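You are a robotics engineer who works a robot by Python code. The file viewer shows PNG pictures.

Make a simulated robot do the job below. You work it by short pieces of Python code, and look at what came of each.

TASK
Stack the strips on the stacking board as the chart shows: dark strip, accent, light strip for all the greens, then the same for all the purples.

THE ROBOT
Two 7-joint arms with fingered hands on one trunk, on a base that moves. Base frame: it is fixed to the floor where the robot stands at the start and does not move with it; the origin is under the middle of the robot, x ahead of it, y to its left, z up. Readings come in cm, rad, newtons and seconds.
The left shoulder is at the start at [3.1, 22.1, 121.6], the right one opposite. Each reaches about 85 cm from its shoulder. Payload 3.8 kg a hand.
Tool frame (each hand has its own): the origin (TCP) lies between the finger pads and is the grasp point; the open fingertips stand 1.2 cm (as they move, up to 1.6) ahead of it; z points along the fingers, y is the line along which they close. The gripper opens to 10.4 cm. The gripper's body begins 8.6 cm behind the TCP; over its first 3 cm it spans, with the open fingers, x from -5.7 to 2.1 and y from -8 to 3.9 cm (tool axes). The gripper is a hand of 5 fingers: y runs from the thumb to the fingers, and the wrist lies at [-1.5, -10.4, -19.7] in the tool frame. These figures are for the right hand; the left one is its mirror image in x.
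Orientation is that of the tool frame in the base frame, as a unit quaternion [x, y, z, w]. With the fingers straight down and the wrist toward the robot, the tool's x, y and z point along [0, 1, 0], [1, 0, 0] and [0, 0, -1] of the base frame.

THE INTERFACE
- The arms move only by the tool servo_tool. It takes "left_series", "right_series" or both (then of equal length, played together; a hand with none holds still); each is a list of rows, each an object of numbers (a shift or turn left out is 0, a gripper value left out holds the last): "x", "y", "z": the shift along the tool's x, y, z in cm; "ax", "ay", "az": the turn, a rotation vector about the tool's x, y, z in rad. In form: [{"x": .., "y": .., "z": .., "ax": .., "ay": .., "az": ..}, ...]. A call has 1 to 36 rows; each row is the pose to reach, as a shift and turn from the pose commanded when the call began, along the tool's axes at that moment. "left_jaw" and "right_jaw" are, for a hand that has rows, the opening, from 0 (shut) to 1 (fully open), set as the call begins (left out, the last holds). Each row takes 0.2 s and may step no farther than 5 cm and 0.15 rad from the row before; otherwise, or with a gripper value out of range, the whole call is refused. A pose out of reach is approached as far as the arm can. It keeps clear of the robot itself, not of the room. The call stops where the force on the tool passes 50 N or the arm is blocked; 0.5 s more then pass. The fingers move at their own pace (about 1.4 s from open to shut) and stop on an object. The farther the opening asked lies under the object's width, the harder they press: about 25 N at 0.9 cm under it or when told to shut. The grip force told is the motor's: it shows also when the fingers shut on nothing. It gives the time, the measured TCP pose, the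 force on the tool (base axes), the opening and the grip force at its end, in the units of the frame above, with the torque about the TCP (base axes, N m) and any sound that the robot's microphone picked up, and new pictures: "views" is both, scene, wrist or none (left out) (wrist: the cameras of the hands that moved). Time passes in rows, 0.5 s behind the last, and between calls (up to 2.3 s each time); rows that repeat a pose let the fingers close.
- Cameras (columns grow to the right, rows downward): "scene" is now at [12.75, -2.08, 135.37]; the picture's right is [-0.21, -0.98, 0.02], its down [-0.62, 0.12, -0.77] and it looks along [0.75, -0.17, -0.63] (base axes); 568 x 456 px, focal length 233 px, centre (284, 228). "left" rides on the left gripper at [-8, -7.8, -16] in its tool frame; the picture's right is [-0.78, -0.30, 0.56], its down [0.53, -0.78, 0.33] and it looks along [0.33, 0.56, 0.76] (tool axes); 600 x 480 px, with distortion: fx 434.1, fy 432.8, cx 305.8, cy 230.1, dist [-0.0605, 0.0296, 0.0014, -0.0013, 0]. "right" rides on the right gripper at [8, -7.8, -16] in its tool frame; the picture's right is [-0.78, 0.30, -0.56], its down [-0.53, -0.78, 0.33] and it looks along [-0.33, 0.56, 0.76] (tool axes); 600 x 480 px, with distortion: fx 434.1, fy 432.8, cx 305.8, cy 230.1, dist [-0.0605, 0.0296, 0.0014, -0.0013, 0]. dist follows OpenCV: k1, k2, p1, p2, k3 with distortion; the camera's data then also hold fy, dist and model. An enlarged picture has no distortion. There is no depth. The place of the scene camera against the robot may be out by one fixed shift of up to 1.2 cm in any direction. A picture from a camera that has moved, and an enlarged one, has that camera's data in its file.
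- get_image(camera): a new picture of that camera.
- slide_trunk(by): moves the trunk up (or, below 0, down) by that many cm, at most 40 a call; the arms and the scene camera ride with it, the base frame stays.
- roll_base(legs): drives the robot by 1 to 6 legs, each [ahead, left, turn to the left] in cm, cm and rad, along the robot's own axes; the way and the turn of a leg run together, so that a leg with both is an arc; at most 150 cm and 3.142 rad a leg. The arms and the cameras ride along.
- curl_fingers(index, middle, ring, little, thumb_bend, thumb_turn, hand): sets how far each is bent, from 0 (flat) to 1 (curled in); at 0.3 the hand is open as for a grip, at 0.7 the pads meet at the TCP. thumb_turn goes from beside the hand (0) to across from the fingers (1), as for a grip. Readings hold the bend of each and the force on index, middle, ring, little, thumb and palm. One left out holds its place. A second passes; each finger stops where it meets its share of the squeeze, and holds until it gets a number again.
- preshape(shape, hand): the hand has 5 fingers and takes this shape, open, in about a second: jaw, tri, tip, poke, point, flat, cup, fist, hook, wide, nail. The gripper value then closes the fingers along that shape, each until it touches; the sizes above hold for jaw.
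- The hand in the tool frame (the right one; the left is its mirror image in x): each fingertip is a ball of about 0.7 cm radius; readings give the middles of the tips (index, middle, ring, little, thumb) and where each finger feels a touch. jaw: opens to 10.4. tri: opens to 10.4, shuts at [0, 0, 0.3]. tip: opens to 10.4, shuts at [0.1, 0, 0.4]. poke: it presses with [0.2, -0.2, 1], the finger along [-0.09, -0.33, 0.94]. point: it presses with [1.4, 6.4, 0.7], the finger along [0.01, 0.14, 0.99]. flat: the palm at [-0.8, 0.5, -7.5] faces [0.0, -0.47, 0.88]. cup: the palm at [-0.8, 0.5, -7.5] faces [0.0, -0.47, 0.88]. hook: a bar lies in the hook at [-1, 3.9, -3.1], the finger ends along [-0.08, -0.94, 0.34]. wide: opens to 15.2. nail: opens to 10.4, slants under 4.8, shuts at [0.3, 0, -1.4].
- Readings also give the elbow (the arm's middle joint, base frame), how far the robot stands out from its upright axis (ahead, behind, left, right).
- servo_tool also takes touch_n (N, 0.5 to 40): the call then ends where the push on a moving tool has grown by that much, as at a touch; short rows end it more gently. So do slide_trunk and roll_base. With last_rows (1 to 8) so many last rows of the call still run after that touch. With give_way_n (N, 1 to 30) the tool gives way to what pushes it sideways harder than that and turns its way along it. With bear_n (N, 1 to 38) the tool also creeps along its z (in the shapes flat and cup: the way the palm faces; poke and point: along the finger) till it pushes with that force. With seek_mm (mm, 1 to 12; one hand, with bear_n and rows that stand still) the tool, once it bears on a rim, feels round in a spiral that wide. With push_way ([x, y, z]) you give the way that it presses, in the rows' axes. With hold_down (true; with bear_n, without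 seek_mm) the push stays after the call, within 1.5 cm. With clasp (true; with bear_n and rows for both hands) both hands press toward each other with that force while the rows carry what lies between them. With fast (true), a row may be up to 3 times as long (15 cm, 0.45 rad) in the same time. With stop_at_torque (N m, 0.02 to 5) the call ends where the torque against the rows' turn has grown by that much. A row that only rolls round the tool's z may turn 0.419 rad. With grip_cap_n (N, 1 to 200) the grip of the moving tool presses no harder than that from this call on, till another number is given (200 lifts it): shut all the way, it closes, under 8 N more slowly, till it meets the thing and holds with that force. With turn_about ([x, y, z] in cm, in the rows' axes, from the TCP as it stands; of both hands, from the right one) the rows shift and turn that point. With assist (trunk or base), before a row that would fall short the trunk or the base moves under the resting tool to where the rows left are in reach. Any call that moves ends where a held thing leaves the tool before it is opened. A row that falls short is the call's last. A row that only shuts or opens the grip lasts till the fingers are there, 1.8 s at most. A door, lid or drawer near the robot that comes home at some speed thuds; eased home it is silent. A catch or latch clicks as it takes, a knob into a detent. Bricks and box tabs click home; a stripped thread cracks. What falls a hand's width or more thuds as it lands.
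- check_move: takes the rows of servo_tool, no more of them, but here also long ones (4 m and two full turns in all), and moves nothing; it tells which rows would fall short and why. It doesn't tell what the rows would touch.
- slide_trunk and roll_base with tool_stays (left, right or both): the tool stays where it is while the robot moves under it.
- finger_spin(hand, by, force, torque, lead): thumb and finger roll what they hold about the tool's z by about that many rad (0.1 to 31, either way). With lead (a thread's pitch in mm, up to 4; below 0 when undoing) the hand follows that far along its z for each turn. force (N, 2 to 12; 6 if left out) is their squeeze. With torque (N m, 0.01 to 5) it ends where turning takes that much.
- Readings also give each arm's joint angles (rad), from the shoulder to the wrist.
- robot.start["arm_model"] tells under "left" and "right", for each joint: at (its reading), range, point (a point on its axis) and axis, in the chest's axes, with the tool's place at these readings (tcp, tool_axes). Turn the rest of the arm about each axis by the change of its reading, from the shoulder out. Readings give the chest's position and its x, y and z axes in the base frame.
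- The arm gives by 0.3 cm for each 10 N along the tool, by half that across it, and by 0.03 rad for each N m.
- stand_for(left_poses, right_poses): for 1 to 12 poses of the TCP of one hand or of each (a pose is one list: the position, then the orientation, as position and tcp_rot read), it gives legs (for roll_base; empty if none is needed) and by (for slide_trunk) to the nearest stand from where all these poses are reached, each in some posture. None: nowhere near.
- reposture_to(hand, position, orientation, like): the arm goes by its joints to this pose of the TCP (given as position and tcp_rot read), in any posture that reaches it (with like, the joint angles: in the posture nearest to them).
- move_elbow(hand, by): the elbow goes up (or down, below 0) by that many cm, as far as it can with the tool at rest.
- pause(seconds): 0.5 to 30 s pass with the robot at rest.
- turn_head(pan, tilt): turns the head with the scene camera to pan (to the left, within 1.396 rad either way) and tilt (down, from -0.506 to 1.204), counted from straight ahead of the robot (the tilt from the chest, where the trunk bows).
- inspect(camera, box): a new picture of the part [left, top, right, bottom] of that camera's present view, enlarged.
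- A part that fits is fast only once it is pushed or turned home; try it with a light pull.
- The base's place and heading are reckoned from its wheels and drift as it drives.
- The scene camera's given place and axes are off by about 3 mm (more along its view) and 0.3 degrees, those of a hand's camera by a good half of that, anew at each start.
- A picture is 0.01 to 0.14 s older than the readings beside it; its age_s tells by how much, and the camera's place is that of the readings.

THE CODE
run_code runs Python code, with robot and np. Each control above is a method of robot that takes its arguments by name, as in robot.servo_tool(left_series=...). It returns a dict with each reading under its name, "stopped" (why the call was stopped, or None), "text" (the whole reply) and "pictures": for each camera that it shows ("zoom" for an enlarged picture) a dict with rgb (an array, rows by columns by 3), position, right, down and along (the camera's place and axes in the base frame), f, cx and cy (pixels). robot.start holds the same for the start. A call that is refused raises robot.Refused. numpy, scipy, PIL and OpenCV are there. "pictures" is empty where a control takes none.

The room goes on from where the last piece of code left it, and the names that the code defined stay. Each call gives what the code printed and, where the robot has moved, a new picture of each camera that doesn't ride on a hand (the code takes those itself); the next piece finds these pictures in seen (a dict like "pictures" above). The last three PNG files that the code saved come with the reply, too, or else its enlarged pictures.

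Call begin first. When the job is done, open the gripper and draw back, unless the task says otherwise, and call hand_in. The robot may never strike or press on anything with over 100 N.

Request:
begin()

```text
The code runs in /workdir/runs/start0.
time_s: 0.0
left_position: [47.92, 4.62, 104.74]
left_tcp_rot: [0.707, 0.707, 0.0, 0.0]
left_contact_force: [-0.2, 0.2, 0.5]
left_wrist_torque: [0.02, -0.03, 0.0]
left_grip_width: 10.37
left_grip_force: 0.2
left_shape: jaw
left_bend: [0.3, 0.3, 0.3, 0.3, 0.3, 0.97]
left_finger forces: [0.1, 0.0, 0.1, 0.0, 0.1, 0.0]
left_fingertips: [[-0.62, 5.79, 0.31], [1.1, 5.91, 0.37], [2.82, 6.06, -0.02], [4.36, 5.73, -1.83], [0.04, -5.94, 0.18]]
left_joint angles: [0.733, 0.07, -0.539, 2.023, 0.072, -1.998, 0.571]
left_elbow: [23.03, 22.79, 100.16]
right_position: [39.93, -33.47, 114.13]
right_tcp_rot: [0.708, 0.707, 0.0, 0.0]
right_contact_force: [-0.1, -0.3, -0.7]
right_wrist_torque: [-0.03, 0.01, -0.02]
right_grip_width: 10.36
right_grip_force: 0.1
right_shape: jaw
right_bend: [0.3, 0.3, 0.3, 0.3, 0.3, 0.97]
right_finger forces: [0.1, 0.0, 0.1, 0.0, 0.1, 0.0]
right_fingertips: [[0.61, 5.77, 0.35], [-1.08, 5.94, 0.46], [-2.92, 5.9, -0.01], [-4.31, 5.76, -1.87], [-0.04, -5.9, 0.18]]
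right_joint angles: [0.667, 1.934, -0.3, 2.269, 1.641, -1.072, 0.637]
right_elbow: [0.06, -50.07, 131.13]
trunk travel left (down, up): [-29.0, 16.6]
robot x, y, heading: [0.41, 0.01, -0.005]
stands out: [55.5, 31.6, 29.5, 57.4]
chest position: [-0.8, -0.02, 121.93]
chest axes: [[0.9973, 0.0, -0.0741], [0.0, 1.0, 0.0001], [0.0741, -0.0001, 0.9973]]
head pan, tilt: [-0.213, 0.614]
at 0 s; pictures: scene
```

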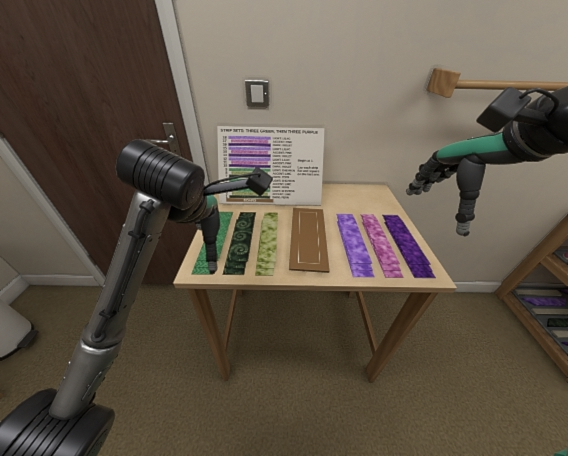

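```python
from PIL import Image
import json
def save(p,name):
    Image.fromarray(p['rgb']).save(name)
r=robot.inspect(camera='scene',box=[210,118,330,214]); save(r['pictures']['zoom'],'a.png')
print({k:v for k,v in r['pictures']['zoom'].items() if k!='rgb'}, r['pictures']['zoom']['rgb'].shape)
r=robot.inspect(camera='scene',box=[175,185,325,305]); save(r['pictures']['zoom'],'b.png')
r=robot.inspect(camera='scene',box=[300,185,450,305]); save(r['pictures']['zoom'],'c.png')
print(robot.start.keys())
print(robot.start['arm_model'])
```

```text
{'position': array([ 12.75,  -2.08, 135.37]), 'right': array([-0.2106, -0.9774,  0.0156]), 'down': array([-0.6227,  0.1219, -0.7729]), 'along': array([ 0.7535, -0.1725, -0.6344]), 'f': 1105.0, 'cx': 350.3, 'cy': 521.5, 'age_s': 0.099} (456, 568, 3)
dict_keys(['stopped', 'text', 'time_s', 'left_position', 'left_tcp_rot', 'left_contact_force', 'left_wrist_torque', 'left_grip_width', 'left_grip_force', 'left_shape', 'left_bend', 'left_finger forces', 'left_fingertips', 'left_joint angles', 'left_elbow', 'right_position', 'right_tcp_rot', 'right_contact_force', 'right_wrist_torque', 'right_grip_width', 'right_grip_force', 'right_shape', 'right_bend', 'right_finger forces', 'right_fingertips', 'right_joint angles', 'right_elbow', 'trunk travel left (down, up)', 'robot x, y, heading', 'stands out', 'chest position', 'chest axes', 'head pan, tilt', 'pictures', 'arm_model'])
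{'left': {'at': [0.73251, 0.06929, -0.53913, 2.02266, 0.07243, -1.99788, 0.57002], 'range': [[-1.15192, 2.96706], [-0.40143, 2.56563], [-2.56563, 2.56563], [0.03491, 2.51327], [-2.86234, 2.86234], [-2.00713, 2.00713], [-3.00197, 3.00197]], 'point': [[3.98, 15.22, 0.02], [3.98, 22.12, 0.02], [9.82, 22.73, -6.47], [25.42, 22.63, -20.01], [31.24, 17.0, -12.71], [38.02, 6.05, 5.5], [41.64, 6.05, 1.36]], 'axis': [[0.0, -1.0, 0.0001], [0.7434, 0.0001, 0.6689], [-0.6673, -0.0692, 0.7416], [-0.3419, -0.8561, -0.3875], [-0.3039, 0.491, -0.8165], [-0.4054, -0.8422, -0.3556], [-0.6589, -0.0005, 0.7523]], 'slides': [False, False, False, False, False, False, False], 'tcp': [49.88, 4.56, -13.4], 'tool_axes': [[-0.0007, 1.0, 0.0], [0.9973, 0.0007, 0.0735], [0.0735, 0.0001, -0.9973]]}, 'right': {'at': [0.66706, 1.93417, -0.30002, 2.26928, 1.64026, -1.07198, 0.6367], 'range': [[-1.15192, 2.96706], [-0.40143, 2.56563], [-2.56563, 2.56563], [0.03491, 2.51327], [-2.86234, 2.86234], [-2.00713, 2.00713], [-3.00197, 3.00197]], 'point': [[3.98, -15.2, 0.03], [3.98, -22.1, 0.03], [2.05, -30.29, 2.47], [0.28, -49.7, 9.29], [10.43, -46.56, 11.76], [29.32, -34.94, 14.14], [32.95, -34.95, 10.01]], 'axis': [[0.0, -1.0, 0.0001], [-0.7856, -0.0001, -0.6188], [-0.2199, -0.9347, 0.2793], [-0.3205, 0.3396, 0.8843], [0.847, 0.5207, 0.107], [0.4453, -0.805, 0.392], [0.66, -0.0007, -0.7512]], 'slides': [False, False, False, False, False, False, False], 'tcp': [41.21, -33.45, -4.74], 'tool_axes': [[0.0016, 1.0, 0.0005], [0.9972, -0.0016, 0.075], [0.075, 0.0004, -0.9972]]}}
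at 0 s; pictures: a.png, b.png, c.png
```

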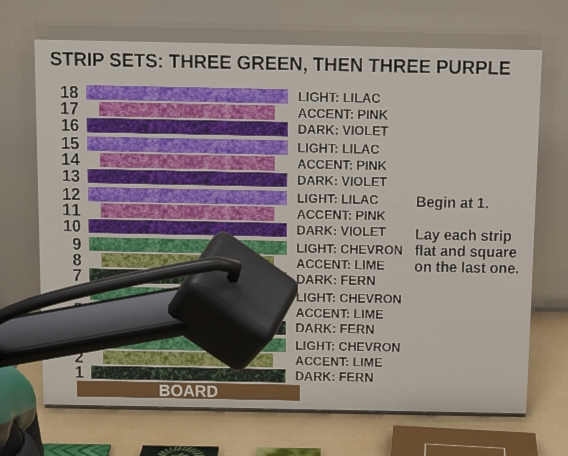

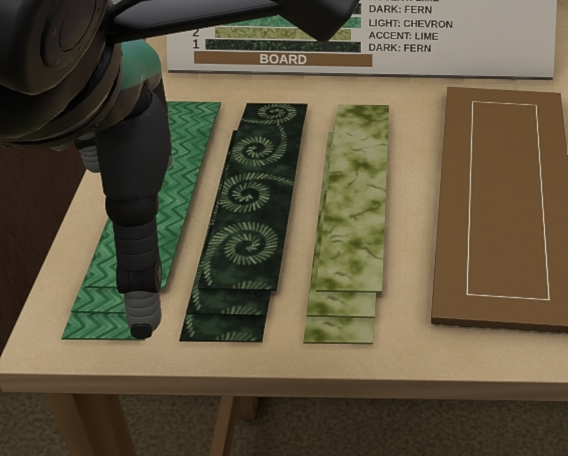

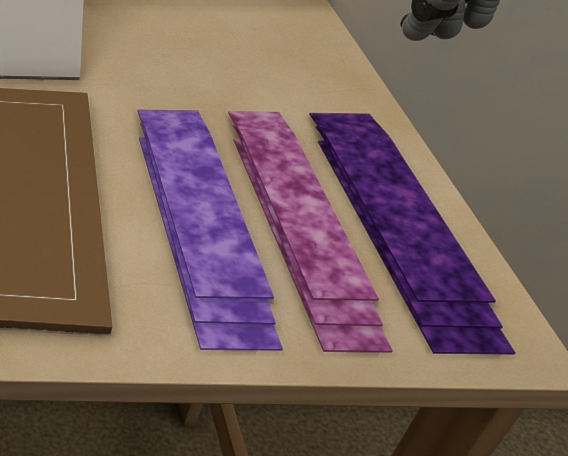

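```python
L0=robot.get_image(camera='left')['pictures']['left']; save(L0,'a.png')
R0=robot.get_image(camera='right')['pictures']['right']; save(R0,'b.png')
S0=robot.get_image(camera='scene')['pictures']['scene']
for p in (L0,R0,S0): print({k:v for k,v in p.items() if k!='rgb'})
print(robot.start['text'])
```

```text
{'position': array([ 40.21,  -3.43, 120.79]), 'right': array([-0.2972, -0.7754, -0.5572]), 'down': array([-0.777 ,  0.5356, -0.331 ]), 'along': array([ 0.5551,  0.3345, -0.7616]), 'f': 434.1, 'cx': 305.8, 'cy': 230.1, 'fy': 432.8, 'dist': array([-0.0605,  0.0296,  0.0014, -0.0013,  0.    ]), 'model': 'radial', 'age_s': 0.094}
{'position': array([ 32.26, -25.52, 130.08]), 'right': array([ 0.2952, -0.7775,  0.5553]), 'down': array([-0.7776, -0.5332, -0.3331]), 'along': array([ 0.555 , -0.3335, -0.762 ]), 'f': 434.1, 'cx': 305.8, 'cy': 230.1, 'fy': 432.8, 'dist': array([-0.0605,  0.0296,  0.0014, -0.0013,  0.    ]), 'model': 'radial', 'age_s': 0.071}
{'position': array([ 12.75,  -2.08, 135.37]), 'right': array([-0.2106, -0.9774,  0.0156]), 'down': array([-0.6227,  0.1219, -0.7729]), 'along': array([ 0.7535, -0.1725, -0.6344]), 'f': 233.4, 'cx': 284.0, 'cy': 228.0, 'age_s': 0.099}
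time_s: 0.0
left_position: [47.92, 4.62, 104.74]
left_tcp_rot: [0.707, 0.707, 0.0, 0.0]
left_contact_force: [-0.2, 0.2, 0.5]
left_wrist_torque: [0.02, -0.03, 0.0]
left_grip_width: 10.37
left_grip_force: 0.2
left_shape: jaw
left_bend: [0.3, 0.3, 0.3, 0.3, 0.3, 0.97]
left_finger forces: [0.1, 0.0, 0.1, 0.0, 0.1, 0.0]
left_fingertips: [[-0.62, 5.79, 0.31], [1.1, 5.91, 0.37], [2.82, 6.06, -0.02], [4.36, 5.73, -1.83], [0.04, -5.94, 0.18]]
left_joint angles: [0.733, 0.07, -0.539, 2.023, 0.072, -1.998, 0.571]
left_elbow: [23.03, 22.79, 100.16]
right_position: [39.93, -33.47, 114.13]
right_tcp_rot: [0.708, 0.707, 0.0, 0.0]
right_contact_force: [-0.1, -0.3, -0.7]
right_wrist_torque: [-0.03, 0.01, -0.02]
right_grip_width: 10.36
right_grip_force: 0.1
right_shape: jaw
right_bend: [0.3, 0.3, 0.3, 0.3, 0.3, 0.97]
right_finger forces: [0.1, 0.0, 0.1, 0.0, 0.1, 0.0]
right_fingertips: [[0.61, 5.77, 0.35], [-1.08, 5.94, 0.46], [-2.92, 5.9, -0.01], [-4.31, 5.76, -1.87], [-0.04, -5.9, 0.18]]
right_joint angles: [0.667, 1.934, -0.3, 2.269, 1.641, -1.072, 0.637]
right_elbow: [0.06, -50.07, 131.13]
trunk travel left (down, up): [-29.0, 16.6]
robot x, y, heading: [0.41, 0.01, -0.005]
stands out: [55.5, 31.6, 29.5, 57.4]
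chest position: [-0.8, -0.02, 121.93]
chest axes: [[0.9973, 0.0, -0.0741], [0.0, 1.0, 0.0001], [0.0741, -0.0001, 0.9973]]
head pan, tilt: [-0.213, 0.614]
at 0 s; pictures: a.png, b.png
```

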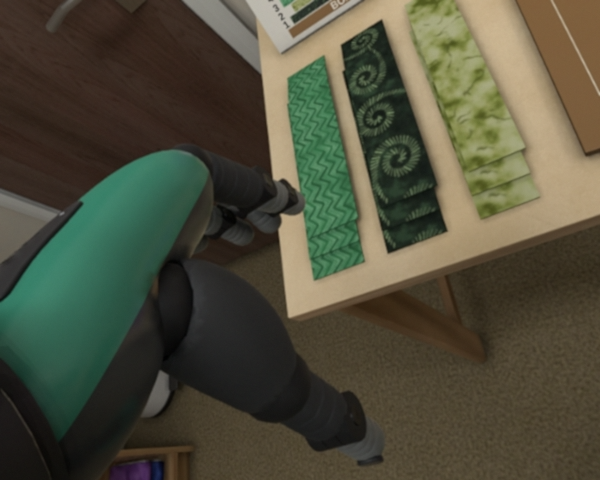

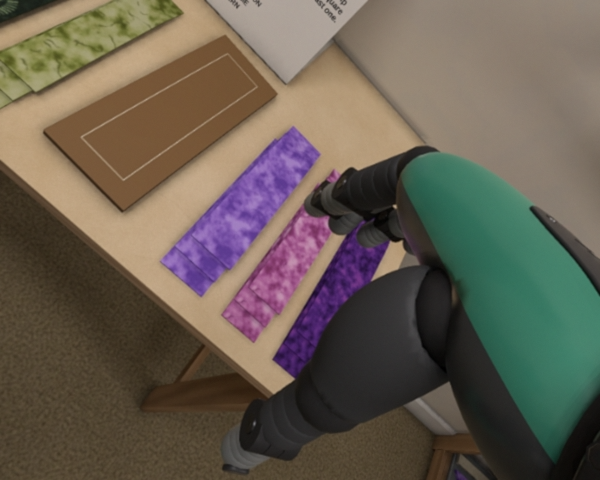

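```python
import cv2
from scipy.spatial.transform import Rotation as Rot
def ray(p,u,v):
    if 'dist' in p and p.get('dist') is not None:
        K=np.array([[p['f'],0,p['cx']],[0,p['fy'],p['cy']],[0,0,1]])
        x,y=cv2.undistortPoints(np.array([[[u,v]]],float),K,np.array(p['dist'],float))[0,0]
    else:
        x=(u-p['cx'])/p['f']; y=(v-p['cy'])/p['f']
    d=np.array(p['right'])*x+np.array(p['down'])*y+np.array(p['along'])
    return np.array(p['position'],float), d/np.linalg.norm(d)
def onz(p,u,v,z):
    o,d=ray(p,u,v); return o+d*(z-o[2])/d[2]
def tri(*obs):
    A=np.zeros((3,3));b=np.zeros(3);rs=[]
    for p,u,v in obs:
        o,d=ray(p,u,v);M=np.eye(3)-np.outer(d,d);A+=M;b+=M@o;rs.append((o,M))
    X=np.linalg.solve(A,b)
    return X,[round(float(np.linalg.norm(M@(X-o))),2) for o,M in rs]
def proj(p,X):
    X=np.asarray(X,float)-np.array(p['position'])
    z=X@np.array(p['along']);x=X@np.array(p['right'])/z;y=X@np.array(p['down'])/z
    if p.get('dist') is not None:
        k1,k2,p1,p2,k3=p['dist'];r2=x*x+y*y;s=1+k1*r2+k2*r2*r2+k3*r2**3
        xd=x*s+2*p1*x*y+p2*(r2+2*x*x);yd=y*s+p1*(r2+2*y*y)+2*p2*x*y
        return np.stack([p['f']*xd+p['cx'],p['fy']*yd+p['cy']],-1)
    return np.stack([p['f']*x+p['cx'],p['f']*y+p['cy']],-1)
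Zb=robot.inspect(camera='scene',box=[175,185,325,305])['pictures']['zoom']
Zc=robot.inspect(camera='scene',box=[300,185,450,305])['pictures']['zoom']
print('chev near-left',tri((Zb,62,338),(L0,314,280)))
print('fern near-left',tri((Zb,179,340),(L0,387,253)))
print('fern near-right',tri((Zb,263,342),(L0,447,233)))
print('lime near-left',tri((Zb,304,343),(L0,481,219)))
print('lime near-right',tri((Zb,373,344),(L0,540,197)))
print('board near-left',tri((Zb,432,319),(L0,586,150),(R0,44,131)))
print('board near-right',tri((Zc,111,327),(R0,122,208)))
print('board far-right',tri((Zc,88,93),(R0,276,93)))
print('board far-left',tri((Zb,447,87),(R0,225,36)))
print('lilac nl',tri((Zc,200,349),(R0,161,261)))
print('lilac nr',tri((Zc,283,350),(R0,201,296)))
print('pink nl',tri((Zc,324,351),(R0,222,315)))
print('pink nr',tri((Zc,392,352),(R0,253,342)))
print('violet nl',tri((Zc,433,352),(R0,273,359)))
print('table nl',tri((Zb,0,374),(L0,288,316)))
```

```text
chev near-left (array([62.7219261 , 15.00992054, 80.43156291]), [0.56, 0.56])
fern near-left (array([61.40024242,  6.21098975, 79.43224591]), [0.55, 0.55])
fern near-right (array([59.98733906, -0.2859821 , 79.1277109 ]), [0.56, 0.56])
lime near-left (array([59.89261261, -3.66086674, 78.18575604]), [0.41, 0.41])
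lime near-right (array([58.91078426, -9.27850255, 77.77760825]), [0.33, 0.33])
board near-left (array([ 57.81911353, -13.52616971,  82.36958525]), [0.97, 0.55, 0.56])
board near-right (array([ 53.84750781, -24.68118944,  83.25677094]), [0.82, 0.82])
board far-right (array([ 82.0188804 , -32.83435816,  84.91439768]), [0.83, 0.83])
board far-left (array([ 86.38402745, -22.14814406,  83.91175232]), [0.65, 0.65])
lilac nl (array([ 51.65752122, -31.44015004,  81.41764977]), [0.71, 0.71])
lilac nr (array([ 50.24491214, -37.54674918,  81.54752489]), [0.8, 0.8])
pink nl (array([ 49.76549335, -41.01252912,  81.00584006]), [0.7, 0.7])
pink nr (array([ 48.68138186, -46.19148552,  80.90456535]), [0.75, 0.75])
violet nl (array([ 48.23143394, -49.77443065,  80.43605209]), [0.66, 0.66])
table nl (array([60.35471386, 19.47864279, 80.39155407]), [0.8, 0.8])
at 0 s; pictures: 008_zoom.png, 009_zoom.png
```

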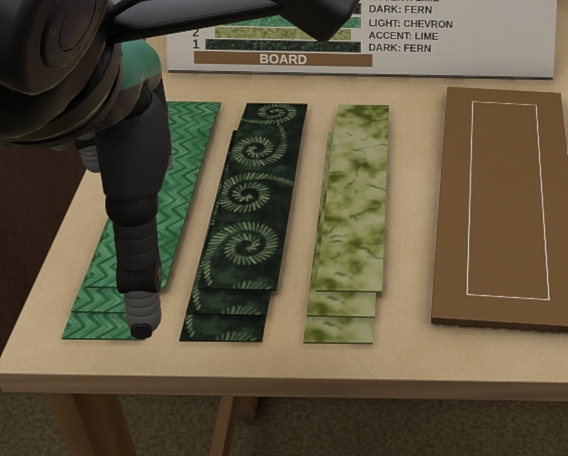

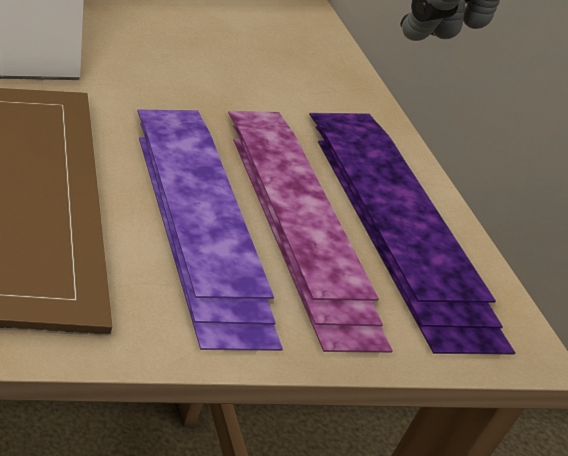

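```python
state={}
def upd(r):
    state.update({k:v for k,v in r.items() if k not in('pictures',)}); return r
upd(robot.start)
def pose(h):
    return np.array(state[h+'_position'],float), Rot.from_quat(state[h+'_tcp_rot'])
def brief(r,hs=('left','right')):
    s='t=%.1f stop=%s'%(r['time_s'],r['stopped'])
    for h in hs:
        if h+'_position' in r:
            s+='\n %s p=%s q=%s F=%s w=%s gf=%s ff=%s'%(h,r[h+'_position'],r[h+'_tcp_rot'],r[h+'_contact_force'],r[h+'_grip_width'],r[h+'_grip_force'],r.get(h+'_finger forces'))
    print(s)
a=onz(Zb,304,343,80.2); b=onz(Zc,515,353,80.2); c=onz(Zb,62,338,80.2)
print(a,b,c,np.arctan2((b-c)[0],-(b-c)[1]))
for P,u,v in [(Zb,0,374),(Zb,568,380),(Zc,0,378),(Zc,568,388),(Zb,432,319),(Zc,111,327),(Zc,88,93),(Zb,447,87)]:
    print(onz(P,u,v,80.5))
r=upd(robot.roll_base(legs=[[13,-10,-0.22]]))
print(r['text'])
r=upd(robot.turn_head(pan=0,tilt=0.8))
```

```text
[58.17192245 -3.99812732 80.2       ] [ 46.48434203 -56.75821389  80.2       ] [62.43335114 14.56710493 80.2       ] -0.2199904206289375
[59.51027693 18.7090821  80.5       ]
[ 50.45470009 -23.09369694  80.5       ]
[ 52.06064865 -16.11447938  80.5       ]
[ 42.59022161 -58.09271101  80.5       ]
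[ 58.32028249 -14.36703546  80.5       ]
[ 55.09602288 -26.15438331  80.5       ]
[ 86.65715579 -35.43568586  80.5       ]
[ 90.12327079 -23.47217248  80.5       ]
time_s: 2.2
left_position: [59.44, -17.62, 104.82]
left_tcp_rot: [0.781, 0.624, -0.001, 0.0]
left_contact_force: [0.1, 0.1, 0.0]
left_wrist_torque: [0.0, -0.02, 0.01]
left_grip_width: 10.37
left_grip_force: 0.0
left_shape: jaw
left_bend: [0.3, 0.3, 0.3, 0.3, 0.3, 0.97]
left_finger forces: [0.0, 0.0, 0.0, 0.1, 0.0, 0.0]
left_fingertips: [[-0.62, 5.79, 0.31], [1.1, 5.91, 0.37], [2.82, 6.06, -0.02], [4.36, 5.73, -1.83], [0.04, -5.94, 0.18]]
left_joint angles: [0.733, 0.07, -0.539, 2.021, 0.072, -1.997, 0.571]
left_elbow: [39.13, 5.55, 99.89]
right_position: [43.19, -52.77, 114.08]
right_tcp_rot: [0.782, 0.623, -0.001, 0.0]
right_contact_force: [0.3, -0.6, 0.3]
right_wrist_torque: [-0.02, 0.0, -0.01]
right_grip_width: 10.36
right_grip_force: 0.0
right_shape: jaw
right_bend: [0.3, 0.3, 0.3, 0.3, 0.3, 0.97]
right_finger forces: [0.0, 0.1, 0.0, 0.1, 0.0, 0.0]
right_fingertips: [[0.61, 5.77, 0.35], [-1.08, 5.94, 0.46], [-2.92, 5.9, -0.01], [-4.31, 5.76, -1.87], [-0.04, -5.9, 0.18]]
right_joint angles: [0.667, 1.934, -0.298, 2.269, 1.641, -1.073, 0.637]
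right_elbow: [0.88, -59.96, 130.89]
trunk travel left (down, up): [-29.0, 16.6]
robot x, y, heading: [11.35, -11.47, -0.224]
stands out: [55.5, 35.5, 35.6, 57.4]
chest position: [10.79, -11.21, 121.87]
chest axes: [[0.9723, -0.2217, -0.0737], [0.2223, 0.975, -0.0001], [0.0719, -0.0163, 0.9973]]
head pan, tilt: [-0.213, 0.614]
at 3 s; pictures: scene
```

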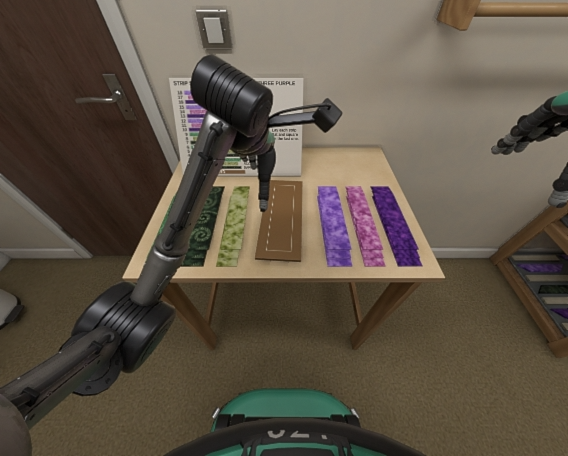

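```python
TH=-0.224; OW=np.array([11.35,-11.47,0.]); RW=Rot.from_euler('z',TH)
def b2w(p): return RW.inv().apply(np.asarray(p,float)-OW)
def w2b(p): return RW.apply(np.asarray(p,float))+OW
def picw(p):
    q=dict(p); q['position']=b2w(p['position'])
    for k in('right','down','along'): q[k]=RW.inv().apply(p[k])
    return q
def pose(h):
    return b2w(state[h+'_position']), RW.inv()*Rot.from_quat(state[h+'_tcp_rot'])
R_DOWN=Rot.from_matrix(np.array([[0,1,0],[1,0,0],[0,0,-1]],float).T)
def ori(yaw=0,pitch=0,roll=0):
    # yaw about world z; pitch>0: fingers lean toward tool +y ; roll about the tool's y
    return Rot.from_euler('z',yaw)*R_DOWN*Rot.from_euler('x',-pitch)*Rot.from_euler('y',roll)
def img(c):
    return picw(robot.get_image(camera=c)['pictures'][c])
def zoom(c,box):
    return picw(robot.inspect(camera=c,box=[int(round(x)) for x in box])['pictures']['zoom'])
def brief(r,hs=('left','right')):
    s='t=%.1f stop=%s'%(r['time_s'],r['stopped'])
    for h in hs:
        p,R=pose(h)
        s+='\n %s p=%s z=%s y=%s F=%s w=%s gf=%s ff=%s'%(h,p.round(2),R.apply([0,0,1]).round(2),R.apply([0,1,0]).round(2),RW.inv().apply(r[h+'_contact_force']).round(1),r[h+'_grip_width'],r[h+'_grip_force'],r.get(h+'_finger forces'))
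    print(s)
def rel(p0,R0,p,R):
    d=R0.inv().apply(np.asarray(p,float)-p0); a=(R0.inv()*R).as_rotvec()
    return dict(x=float(d[0]),y=float(d[1]),z=float(d[2]),ax=float(a[0]),ay=float(a[1]),az=float(a[2]))
def interp(p0,R0,p1,R1,n):
    rv=(R0.inv()*R1).as_rotvec()
    return [(p0+(np.asarray(p1,float)-p0)*(i/n), R0*Rot.from_rotvec(rv*i/n)) for i in range(1,n+1)]
def nsteps(p0,R0,p1,R1,step,astep):
    return max(1,int(np.ceil(np.linalg.norm(np.asarray(p1)-p0)/step)),int(np.ceil((R0.inv()*R1).magnitude()/astep)))
def path(h,wps,step=3,astep=0.12):
    p0,R0=pose(h); out=[];p,R=p0,R0
    for p1,R1 in wps:
        R1=R if R1 is None else R1
        out+=interp(p,R,np.asarray(p1,float),R1,nsteps(p,R,p1,R1,step,astep)); p,R=out[-1]
    return [rel(p0,R0,*q) for q in out]
def go(h,p,R=None,step=3,astep=0.12,jaw=None,quiet=False,**kw):
    rows=path(h,[(p,R)],step,astep)
    a={h+'_series':rows}
    if jaw is not None: a[h+'_jaw']=jaw
    r=upd(robot.servo_tool(**a,**kw))
    if not quiet: brief(r,(h,))
    return r
def chk(h,p,R=None):
    p0,R0=pose(h)
    r=robot.check_move(**{h+'_series':[rel(p0,R0,p,R0 if R is None else R)]}); print(r['text']); return r
print(pose('left')[0],pose('right')[0])
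chk('left',[40,33,114],ori())
r=go('left',[40,33,114],ori())
print(r['text'])
```

```text
[ 48.25466281   4.68594888 104.82      ] [ 40.23806205 -33.19108258 114.06      ]
every row is in reach
left fingertips at the last pose, as now bent (base frame): [[63.2, 9.9, 113.7], [63.7, 11.6, 113.6], [64.2, 13.2, 114.0], [64.2, 14.7, 115.9], [51.9, 13.1, 113.8]]
t=6.0 stop=None
 left p=[ 40.15  33.06 113.94] z=[-0. -0. -1.] y=[ 1. -0. -0.] F=[0.2 0.  0.4] w=10.37 gf=0.1 ff=[0.0, 0.0, 0.0, 0.1, 0.1, 0.1]
time_s: 6.0
left_position: [57.84, 11.85, 113.94]
left_tcp_rot: [0.782, 0.623, -0.002, 0.0]
left_contact_force: [0.2, 0.0, 0.4]
left_wrist_torque: [-0.02, 0.02, 0.0]
left_grip_width: 10.37
left_grip_force: 0.1
left_shape: jaw
left_bend: [0.3, 0.3, 0.3, 0.3, 0.3, 0.97]
left_finger forces: [0.0, 0.0, 0.0, 0.1, 0.1, 0.1]
left_fingertips: [[-0.62, 5.79, 0.31], [1.1, 5.91, 0.37], [2.82, 6.06, -0.02], [4.36, 5.73, -1.83], [0.04, -5.94, 0.18]]
left_joint angles: [0.302, 1.271, 0.316, 2.285, 1.288, -1.66, 0.593]
left_elbow: [30.54, 36.06, 114.55]
right_position: [43.24, -52.75, 114.06]
right_tcp_rot: [0.782, 0.623, 0.0, 0.0]
right_contact_force: [-0.3, -0.3, 0.3]
right_wrist_torque: [0.01, 0.0, 0.02]
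right_grip_width: 10.36
right_grip_force: 0.1
right_shape: jaw
right_bend: [0.3, 0.3, 0.3, 0.3, 0.3, 0.97]
right_finger forces: [0.0, 0.1, 0.0, 0.0, 0.1, 0.0]
right_fingertips: [[0.61, 5.77, 0.35], [-1.08, 5.94, 0.46], [-2.92, 5.9, -0.01], [-4.31, 5.76, -1.87], [-0.04, -5.9, 0.18]]
right_joint angles: [0.667, 1.934, -0.3, 2.269, 1.641, -1.072, 0.637]
right_elbow: [0.88, -59.96, 130.89]
left joints allow a turn about the tool's z of: [2.094, -0.698]
trunk travel left (down, up): [-29.0, 16.6]
robot x, y, heading: [11.34, -11.45, -0.224]
stands out: [47.6, 35.5, 57.9, 57.4]
chest position: [10.84, -11.19, 121.86]
chest axes: [[0.9723, -0.2217, -0.0744], [0.2223, 0.975, -0.0002], [0.0726, -0.0163, 0.9972]]
head pan, tilt: [0.0, 0.799]
at 6 s; pictures: scene
```

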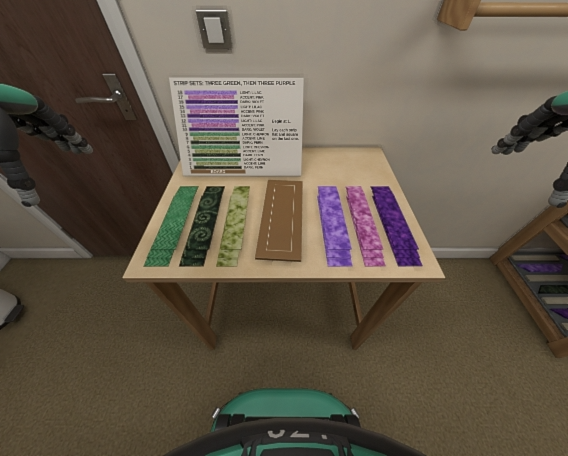

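```python
from PIL import ImageDraw
def topdown(p,z,xr,yr,s=12,grid=5):
    # picture: up = +x, left = +y
    xs=np.arange(xr[1],xr[0],-1/s); ys=np.arange(yr[1],yr[0],-1/s)
    X,Y=np.meshgrid(xs,ys,indexing='ij')
    uv=proj(p,np.stack([X,Y,np.full_like(X,z)],-1)).astype(np.float32)
    im=cv2.remap(p['rgb'],uv[...,0],uv[...,1],cv2.INTER_CUBIC)
    im=Image.fromarray(im)
    if grid:
        d=ImageDraw.Draw(im)
        for x in range(int(np.ceil(xr[0]/grid))*grid,int(xr[1])+1,grid):
            v=(xr[1]-x)*s; d.line([(0,v),(8,v)],fill=(255,0,0)); d.text((10,v-5),str(x),fill=(255,0,0))
            for y in range(int(np.ceil(yr[0]/grid))*grid,int(yr[1])+1,grid):
                u=(yr[1]-y)*s; d.line([(u-2,v),(u+2,v)],fill=(255,0,0)); d.line([(u,v-2),(u,v+2)],fill=(255,0,0))
        for y in range(int(np.ceil(yr[0]/grid))*grid,int(yr[1])+1,grid):
            u=(yr[1]-y)*s; d.text((u-6,2),str(y),fill=(255,0,0))
    return im
Z=zoom('scene',[165,72,310,182]); save(Z,'a.png')
ZT0=zoom('scene',[120,110,450,300]); print(ZT0['position'],ZT0['f'])
topdown(ZT0,80.3,(38,85),(-45,45)).save('b.png')
Z=zoom('scene',[310,175,430,275]); save(Z,'c.png')
```

```text
[ 12.30341528   0.19792025 133.67      ] 401.8
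at 6 s; pictures: a.png, b.png, c.png
```

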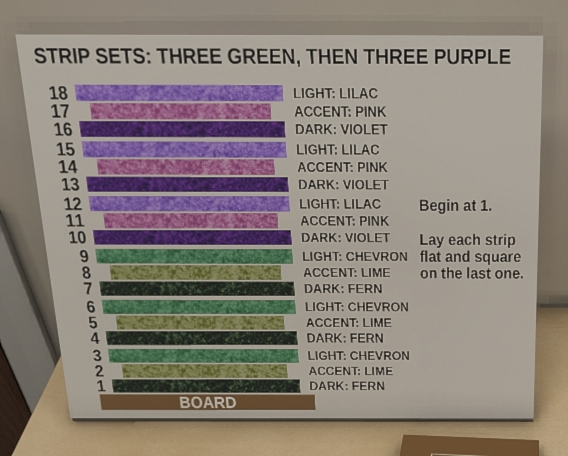

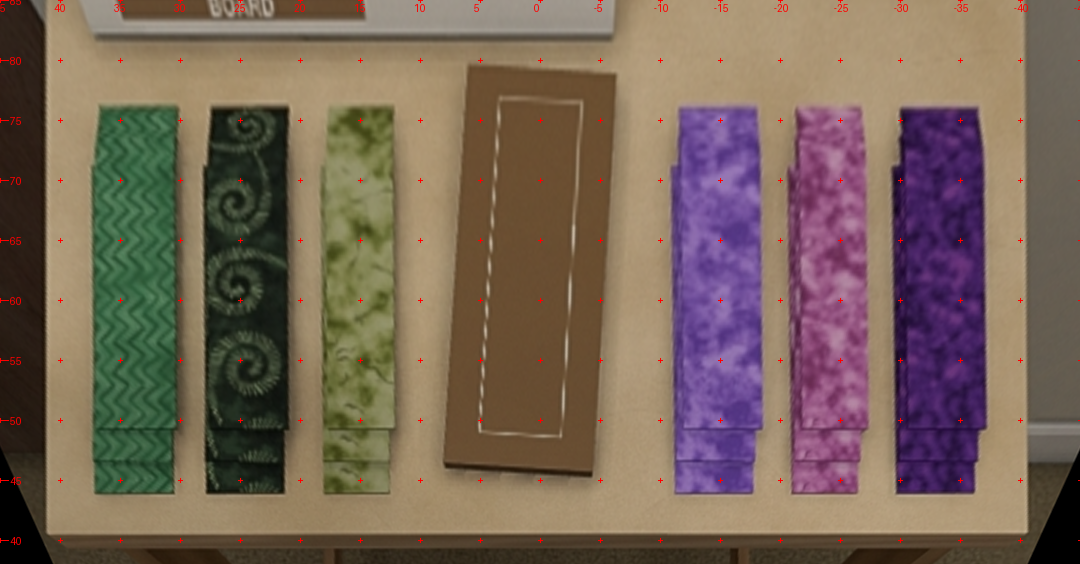

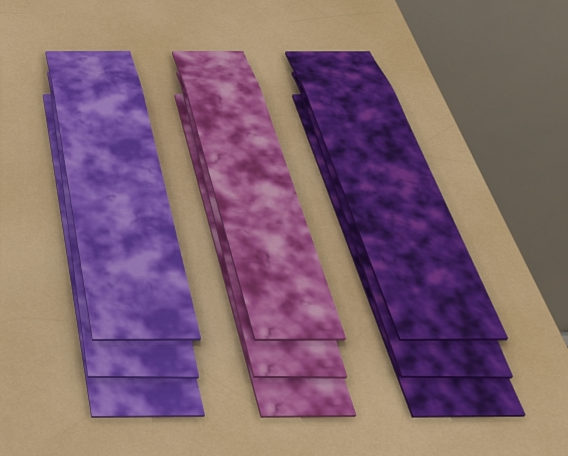

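```python
import time
r=upd(robot.roll_base(legs=[[13,0,0]])); brief(r); print(r['robot x, y, heading'], b2w(r['robot x, y, heading'][:2]+[0]))
r=upd(robot.turn_head(pan=0,tilt=0.95))
r=go('right',[55,-36,100],ori())
A1=img('right'); save(A1,'a.png')
```

```text
t=8.2 stop=None
 left p=[ 52.93  32.95 114.  ] z=[-0. -0. -1.] y=[ 1. -0. -0.] F=[-0.2  0.2  0. ] w=10.37 gf=0.0 ff=[0.0, 0.1, 0.0, 0.1, 0.0, 0.0]
 right p=[ 53.04 -33.34 114.06] z=[ 0. -0. -1.] y=[ 1. -0.  0.] F=[-0.5 -0.1 -0.3] w=10.36 gf=0.1 ff=[0.1, 0.0, 0.0, 0.0, 0.1, 0.0]
[24.09, -14.32, -0.221] [13.05478774  0.05115709  0.        ]
t=10.8 stop=None
 right p=[ 54.84 -35.99  99.99] z=[-0. -0. -1.] y=[ 1. -0. -0.] F=[-0.2  0.5  0. ] w=10.38 gf=0.1 ff=[0.0, 0.0, 0.0, 0.0, 0.1, 0.0]
at 11 s; pictures: scene, a.png
```

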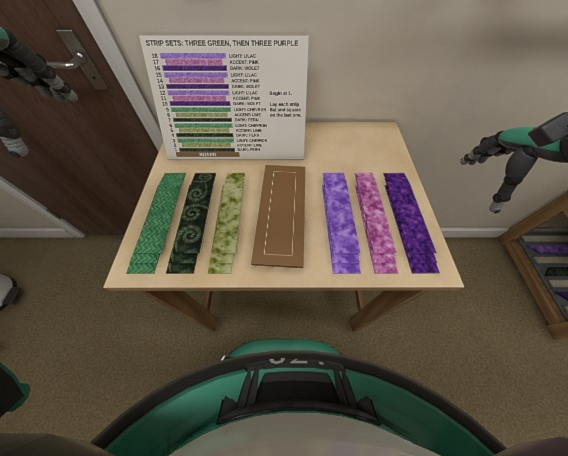

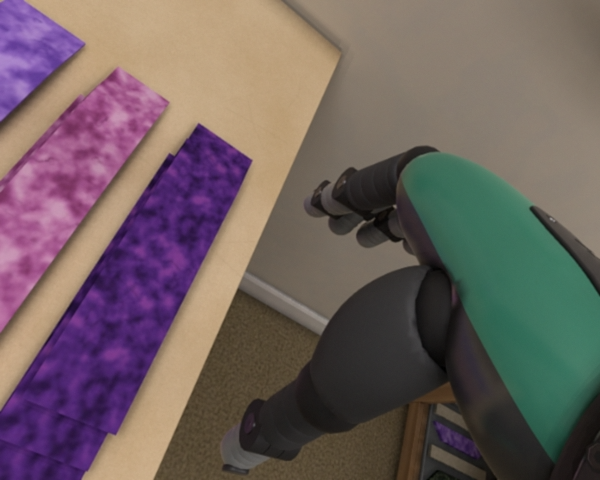

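```python
r=go('right',[55,-14,97],ori())
A2=img('right'); save(A2,'a.png')
r=go('right',[50,-3,97],ori(yaw=0.5))
A3=img('right'); save(A3,'b.png'); print(r['right_joint angles'],r['right_elbow'])
r=go('right',[60,-26,93],ori(yaw=0.9))
A4=img('right'); save(A4,'c.png'); print(r['right_joint angles'],r['right_elbow'])
```

```text
t=13.0 stop=None
 right p=[ 54.96 -14.03  97.22] z=[ 0.  0. -1.] y=[1. 0. 0.] F=[-0.4 -0.1  0.4] w=10.38 gf=0.0 ff=[0.0, 0.1, 0.0, 0.0, 0.0, 0.0]
t=14.4 stop=None
 right p=[50.02 -2.86 96.89] z=[ 0.  0. -1.] y=[0.88 0.48 0.  ] F=[ 0.2 -0.6  0.6] w=10.38 gf=0.2 ff=[0.0, 0.0, 0.1, 0.0, 0.0, 0.0]
[0.773, 0.689, -0.949, 2.382, 0.607, -1.546, 0.775] [34.85, -56.38, 104.19]
t=16.8 stop=None
 right p=[ 60.12 -26.05  93.31] z=[ 0.  0. -1.] y=[0.62 0.79 0.  ] F=[ 0.8  0.2 -0.3] w=10.38 gf=0.2 ff=[0.0, 0.0, 0.1, 0.0, 0.0, 0.1]
[0.625, 1.204, -0.642, 1.868, 1.545, -1.016, -0.483] [24.53, -64.13, 112.46]
at 17 s; pictures: scene, a.png, b.png, c.png
```

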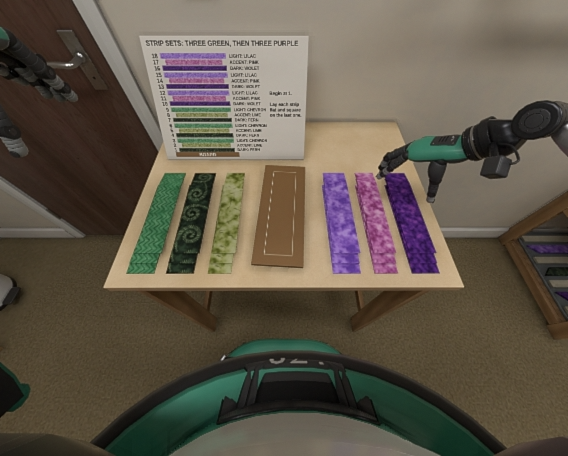

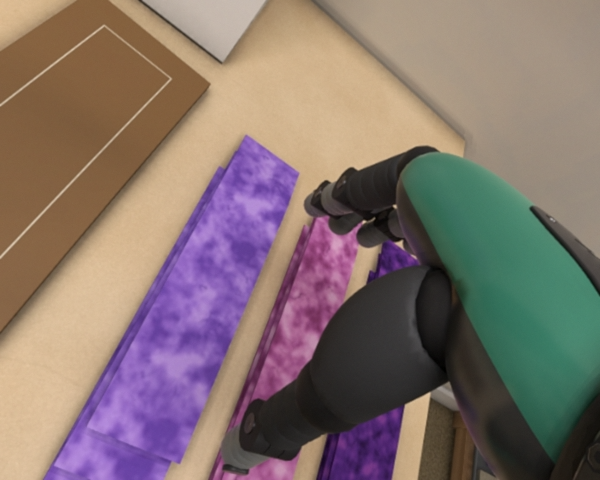

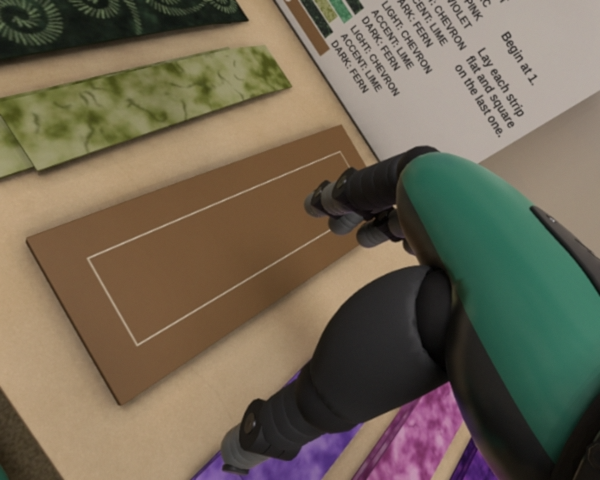

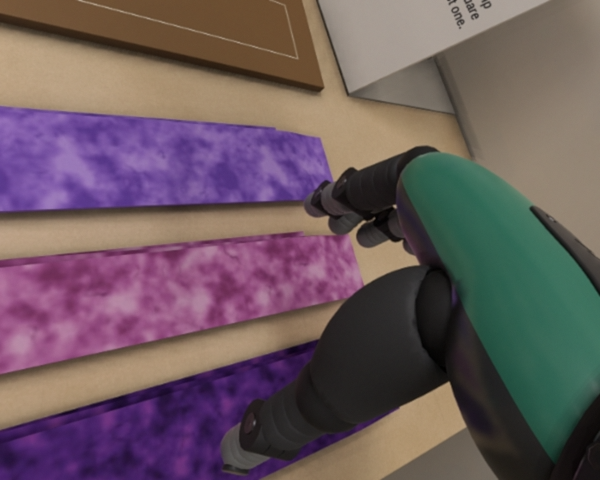

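```python
R0w=picw(R0); L0w=picw(L0)
print('outline far-left',tri((A2,104,26),(A3,341,151),(R0w,226,54)))
print('outline far-right',tri((A2,171,79),(A4,297,57),(R0w,257,86)))
print('outline near-left',tri((A3,87,259),(R0w,81,137)))
print('outline near-right',tri((A3,137,345),(R0w,126,181)))
print('board far-right',tri((A2,210,85),(A4,323,87),(R0w,276,93)))
print('lilac top far-left',tri((A2,246,135),(A4,320,137),(R0w,293,126)))
print('lilac top far-right',tri((A2,299,174),(A1,85,44),(R0w,320,155)))
print('lilac bottom far-left',tri((A2,219,167),(A4,275,127)))
print('lilac top near-right',tri((A2,179,464),(R0w,227,270)))
print('pink far-left',tri((A1,117,68),(A4,347,235)))
print('table far-right',tri((A1,341,53),(A2,464,146)))
S1=zoom('scene',[235,155,375,280]); save(S1,'a.png'); print(S1['position'])
print(zoom('right',[200,80,380,260])['position'])
```

```text
outline far-left (array([74.29998488,  4.3467246 , 83.52749791]), [0.15, 0.07, 0.18])
outline far-right (array([73.93971094, -2.10783793, 83.57170583]), [0.12, 0.17, 0.25])
outline near-left (array([47.50551819,  5.66488494, 84.1780692 ]), [0.04, 0.04])
outline near-right (array([47.51440606, -0.74729866, 83.50882437]), [0.23, 0.23])
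board far-right (array([76.41617425, -4.79611123, 83.2397099 ]), [0.22, 0.14, 0.29])
lilac top far-left (array([ 74.71699136, -10.07231126,  82.61125346]), [0.06, 0.11, 0.16])
lilac top far-right (array([ 75.04429458, -16.39989173,  82.31713439]), [0.11, 0.05, 0.13])
lilac bottom far-left (array([69.92007112, -9.49746879, 82.51031282]), [0.02, 0.02])
lilac top near-right (array([ 48.47214644, -16.53076272,  82.9684112 ]), [0.11, 0.11])
pink far-left (array([ 76.12268442, -19.23095587,  80.83509275]), [0.06, 0.06])
table far-right (array([ 99.13504177, -38.09825857,  82.40402505]), [0.35, 0.35])
[ 24.13931403   0.19702327 132.52      ]
[ 49.05008774 -27.12202966 109.06      ]
at 17 s; pictures: a.png
```

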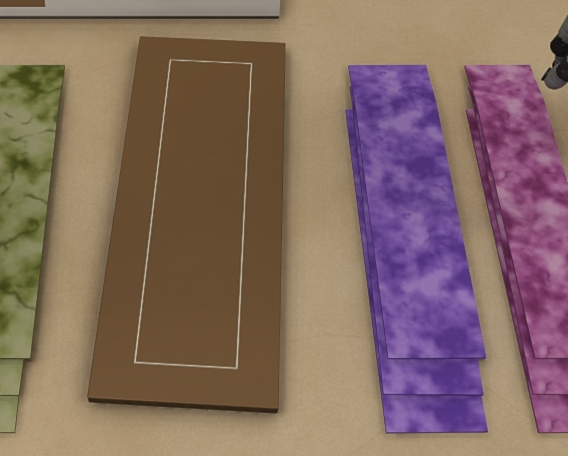

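```python
chk('right',[60,-50,88],ori(yaw=1.3,pitch=0.65))
r=go('right',[60,-48,95],ori(yaw=1.3,pitch=0.4))
r=go('right',[62,-50,88],ori(yaw=1.3,pitch=0.65))
A5=img('right'); save(A5,'a.png'); print(A5['position'],r['right_joint angles'],r['right_elbow'])
```

```text
right hand would fall short: row 1 (row 1: the arm is stretched; short by 3.7 cm and 0.122 rad; the last pose is in reach with the trunk moved by -20.0 cm; with assist the robot looks for a place from which the rows are in reach)
right fingertips at the last pose, as now bent (base frame): [[60.5, -69.0, 91.1], [62.1, -69.7, 91.1], [63.5, -70.7, 91.4], [64.2, -72.6, 92.8], [56.6, -77.6, 84.1]]
t=18.8 stop=None
 right p=[ 59.92 -47.93  94.68] z=[ 0.1   0.38 -0.92] y=[0.24 0.89 0.39] F=[-0.7 -0.5  0.3] w=10.38 gf=0.1 ff=[0.1, 0.1, 0.1, 0.0, 0.1, 0.0]
t=19.5 stop=None
 right p=[ 60.51 -48.4   93.03] z=[ 0.12  0.43 -0.89] y=[0.24 0.86 0.45] F=[ 0.5 -0.1 -0.8] w=10.38 gf=0.1 ff=[0.0, 0.0, 0.0, 0.0, 0.0, 0.0]
[ 49.12484604 -59.86341038 103.86      ] [1.126, 0.876, -0.597, 0.251, 1.962, -1.885, -1.957] [35.64, -61.33, 113.92]
at 20 s; pictures: scene, a.png
```

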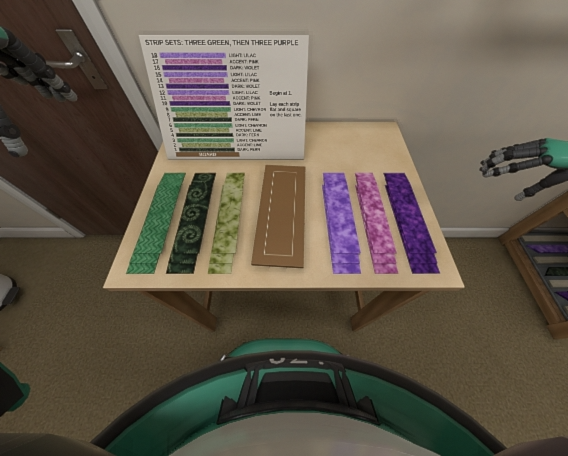

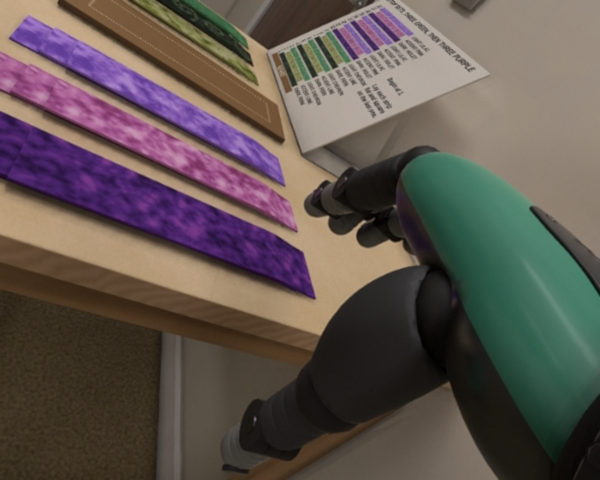

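```python
Z=zoom('right',[190,170,340,310]); save(Z,'a.png')
Z=zoom('right',[0,10,150,200]); save(Z,'b.png')
r=go('right',[50,-35,97],ori(yaw=0.4,pitch=0.3))
r=go('right',[45,-24,90],ori(yaw=0.3,pitch=0.7))
A6=img('right'); save(A6,'c.png'); print(A6['position'],r['right_joint angles'],r['right_elbow'])
```

```text
t=22.4 stop=None
 right p=[ 49.98 -35.04  96.88] z=[ 0.27  0.11 -0.96] y=[0.88 0.37 0.29] F=[ 0.   0.3 -0.1] w=10.38 gf=0.0 ff=[0.0, 0.0, 0.0, 0.0, 0.0, 0.0]
t=24.0 stop=None
 right p=[ 44.97 -23.86  90.08] z=[ 0.61  0.2  -0.76] y=[0.73 0.23 0.65] F=[-0.2  1.   0.4] w=10.38 gf=0.0 ff=[0.0, 0.0, 0.1, 0.0, 0.1, 0.0]
[ 27.31524801 -21.17135391  97.34      ] [-0.969, 0.253, 0.333, 2.447, 1.646, -0.328, -1.281] [-1.56, -39.43, 105.06]
at 24 s; pictures: scene, a.png, b.png, c.png
```

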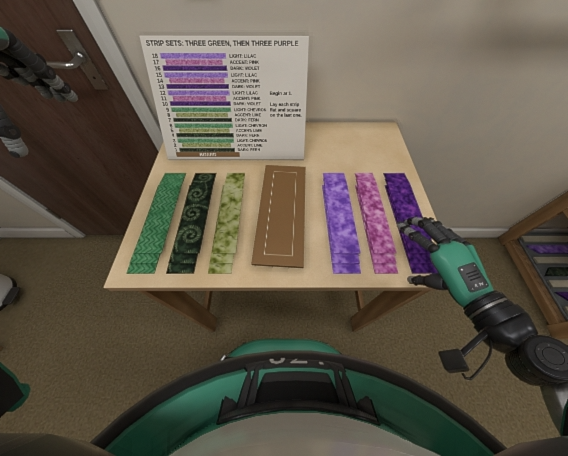

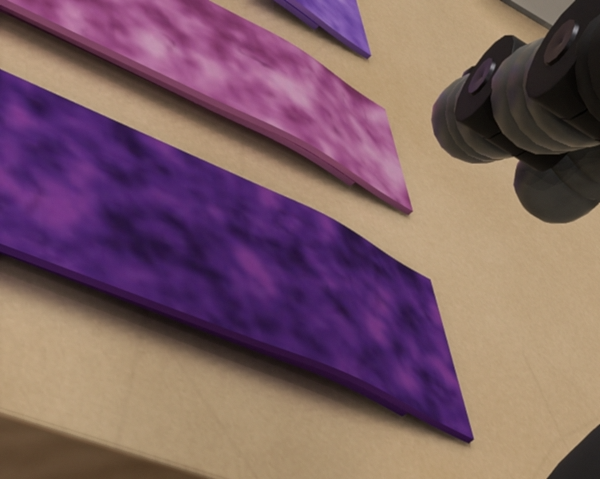

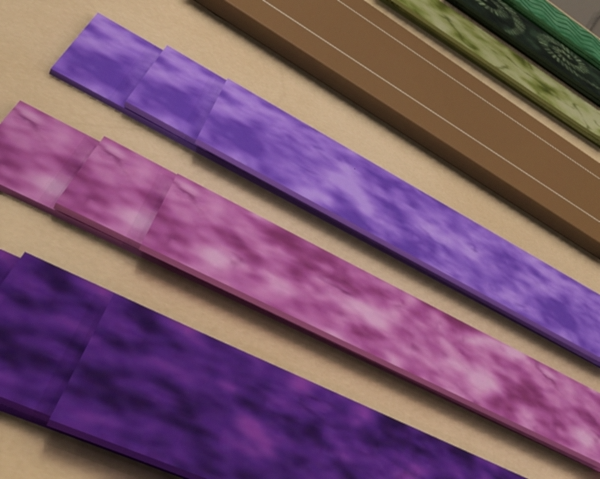

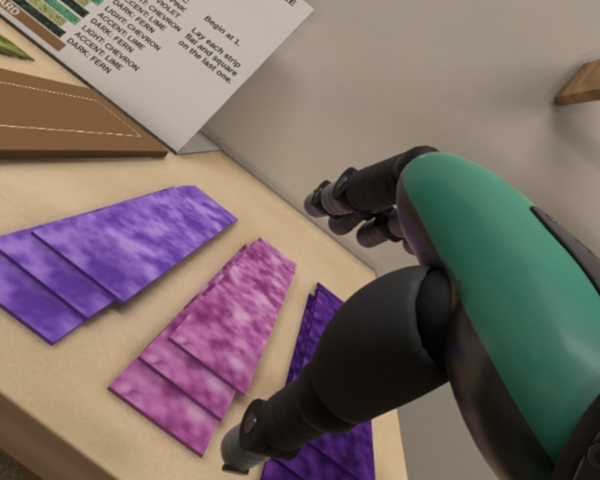

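```python
Z=zoom('right',[100,320,260,460]); save(Z,'a.png')
Z=zoom('right',[0,220,160,350]); save(Z,'b.png')
Z=zoom('right',[150,170,330,310]); save(Z,'c.png')
r=go('right',[48,-28,100],ori(yaw=0.3,pitch=0.3))
```

```text
t=24.7 stop=None
 right p=[ 45.59 -24.68  91.46] z=[ 0.56  0.18 -0.81] y=[0.77 0.24 0.59] F=[ 0.6 -1.3 -0.4] w=10.38 gf=0.0 ff=[0.0, 0.1, 0.0, 0.0, 0.0, 0.0]
at 25 s; pictures: scene, a.png, b.png, c.png
```

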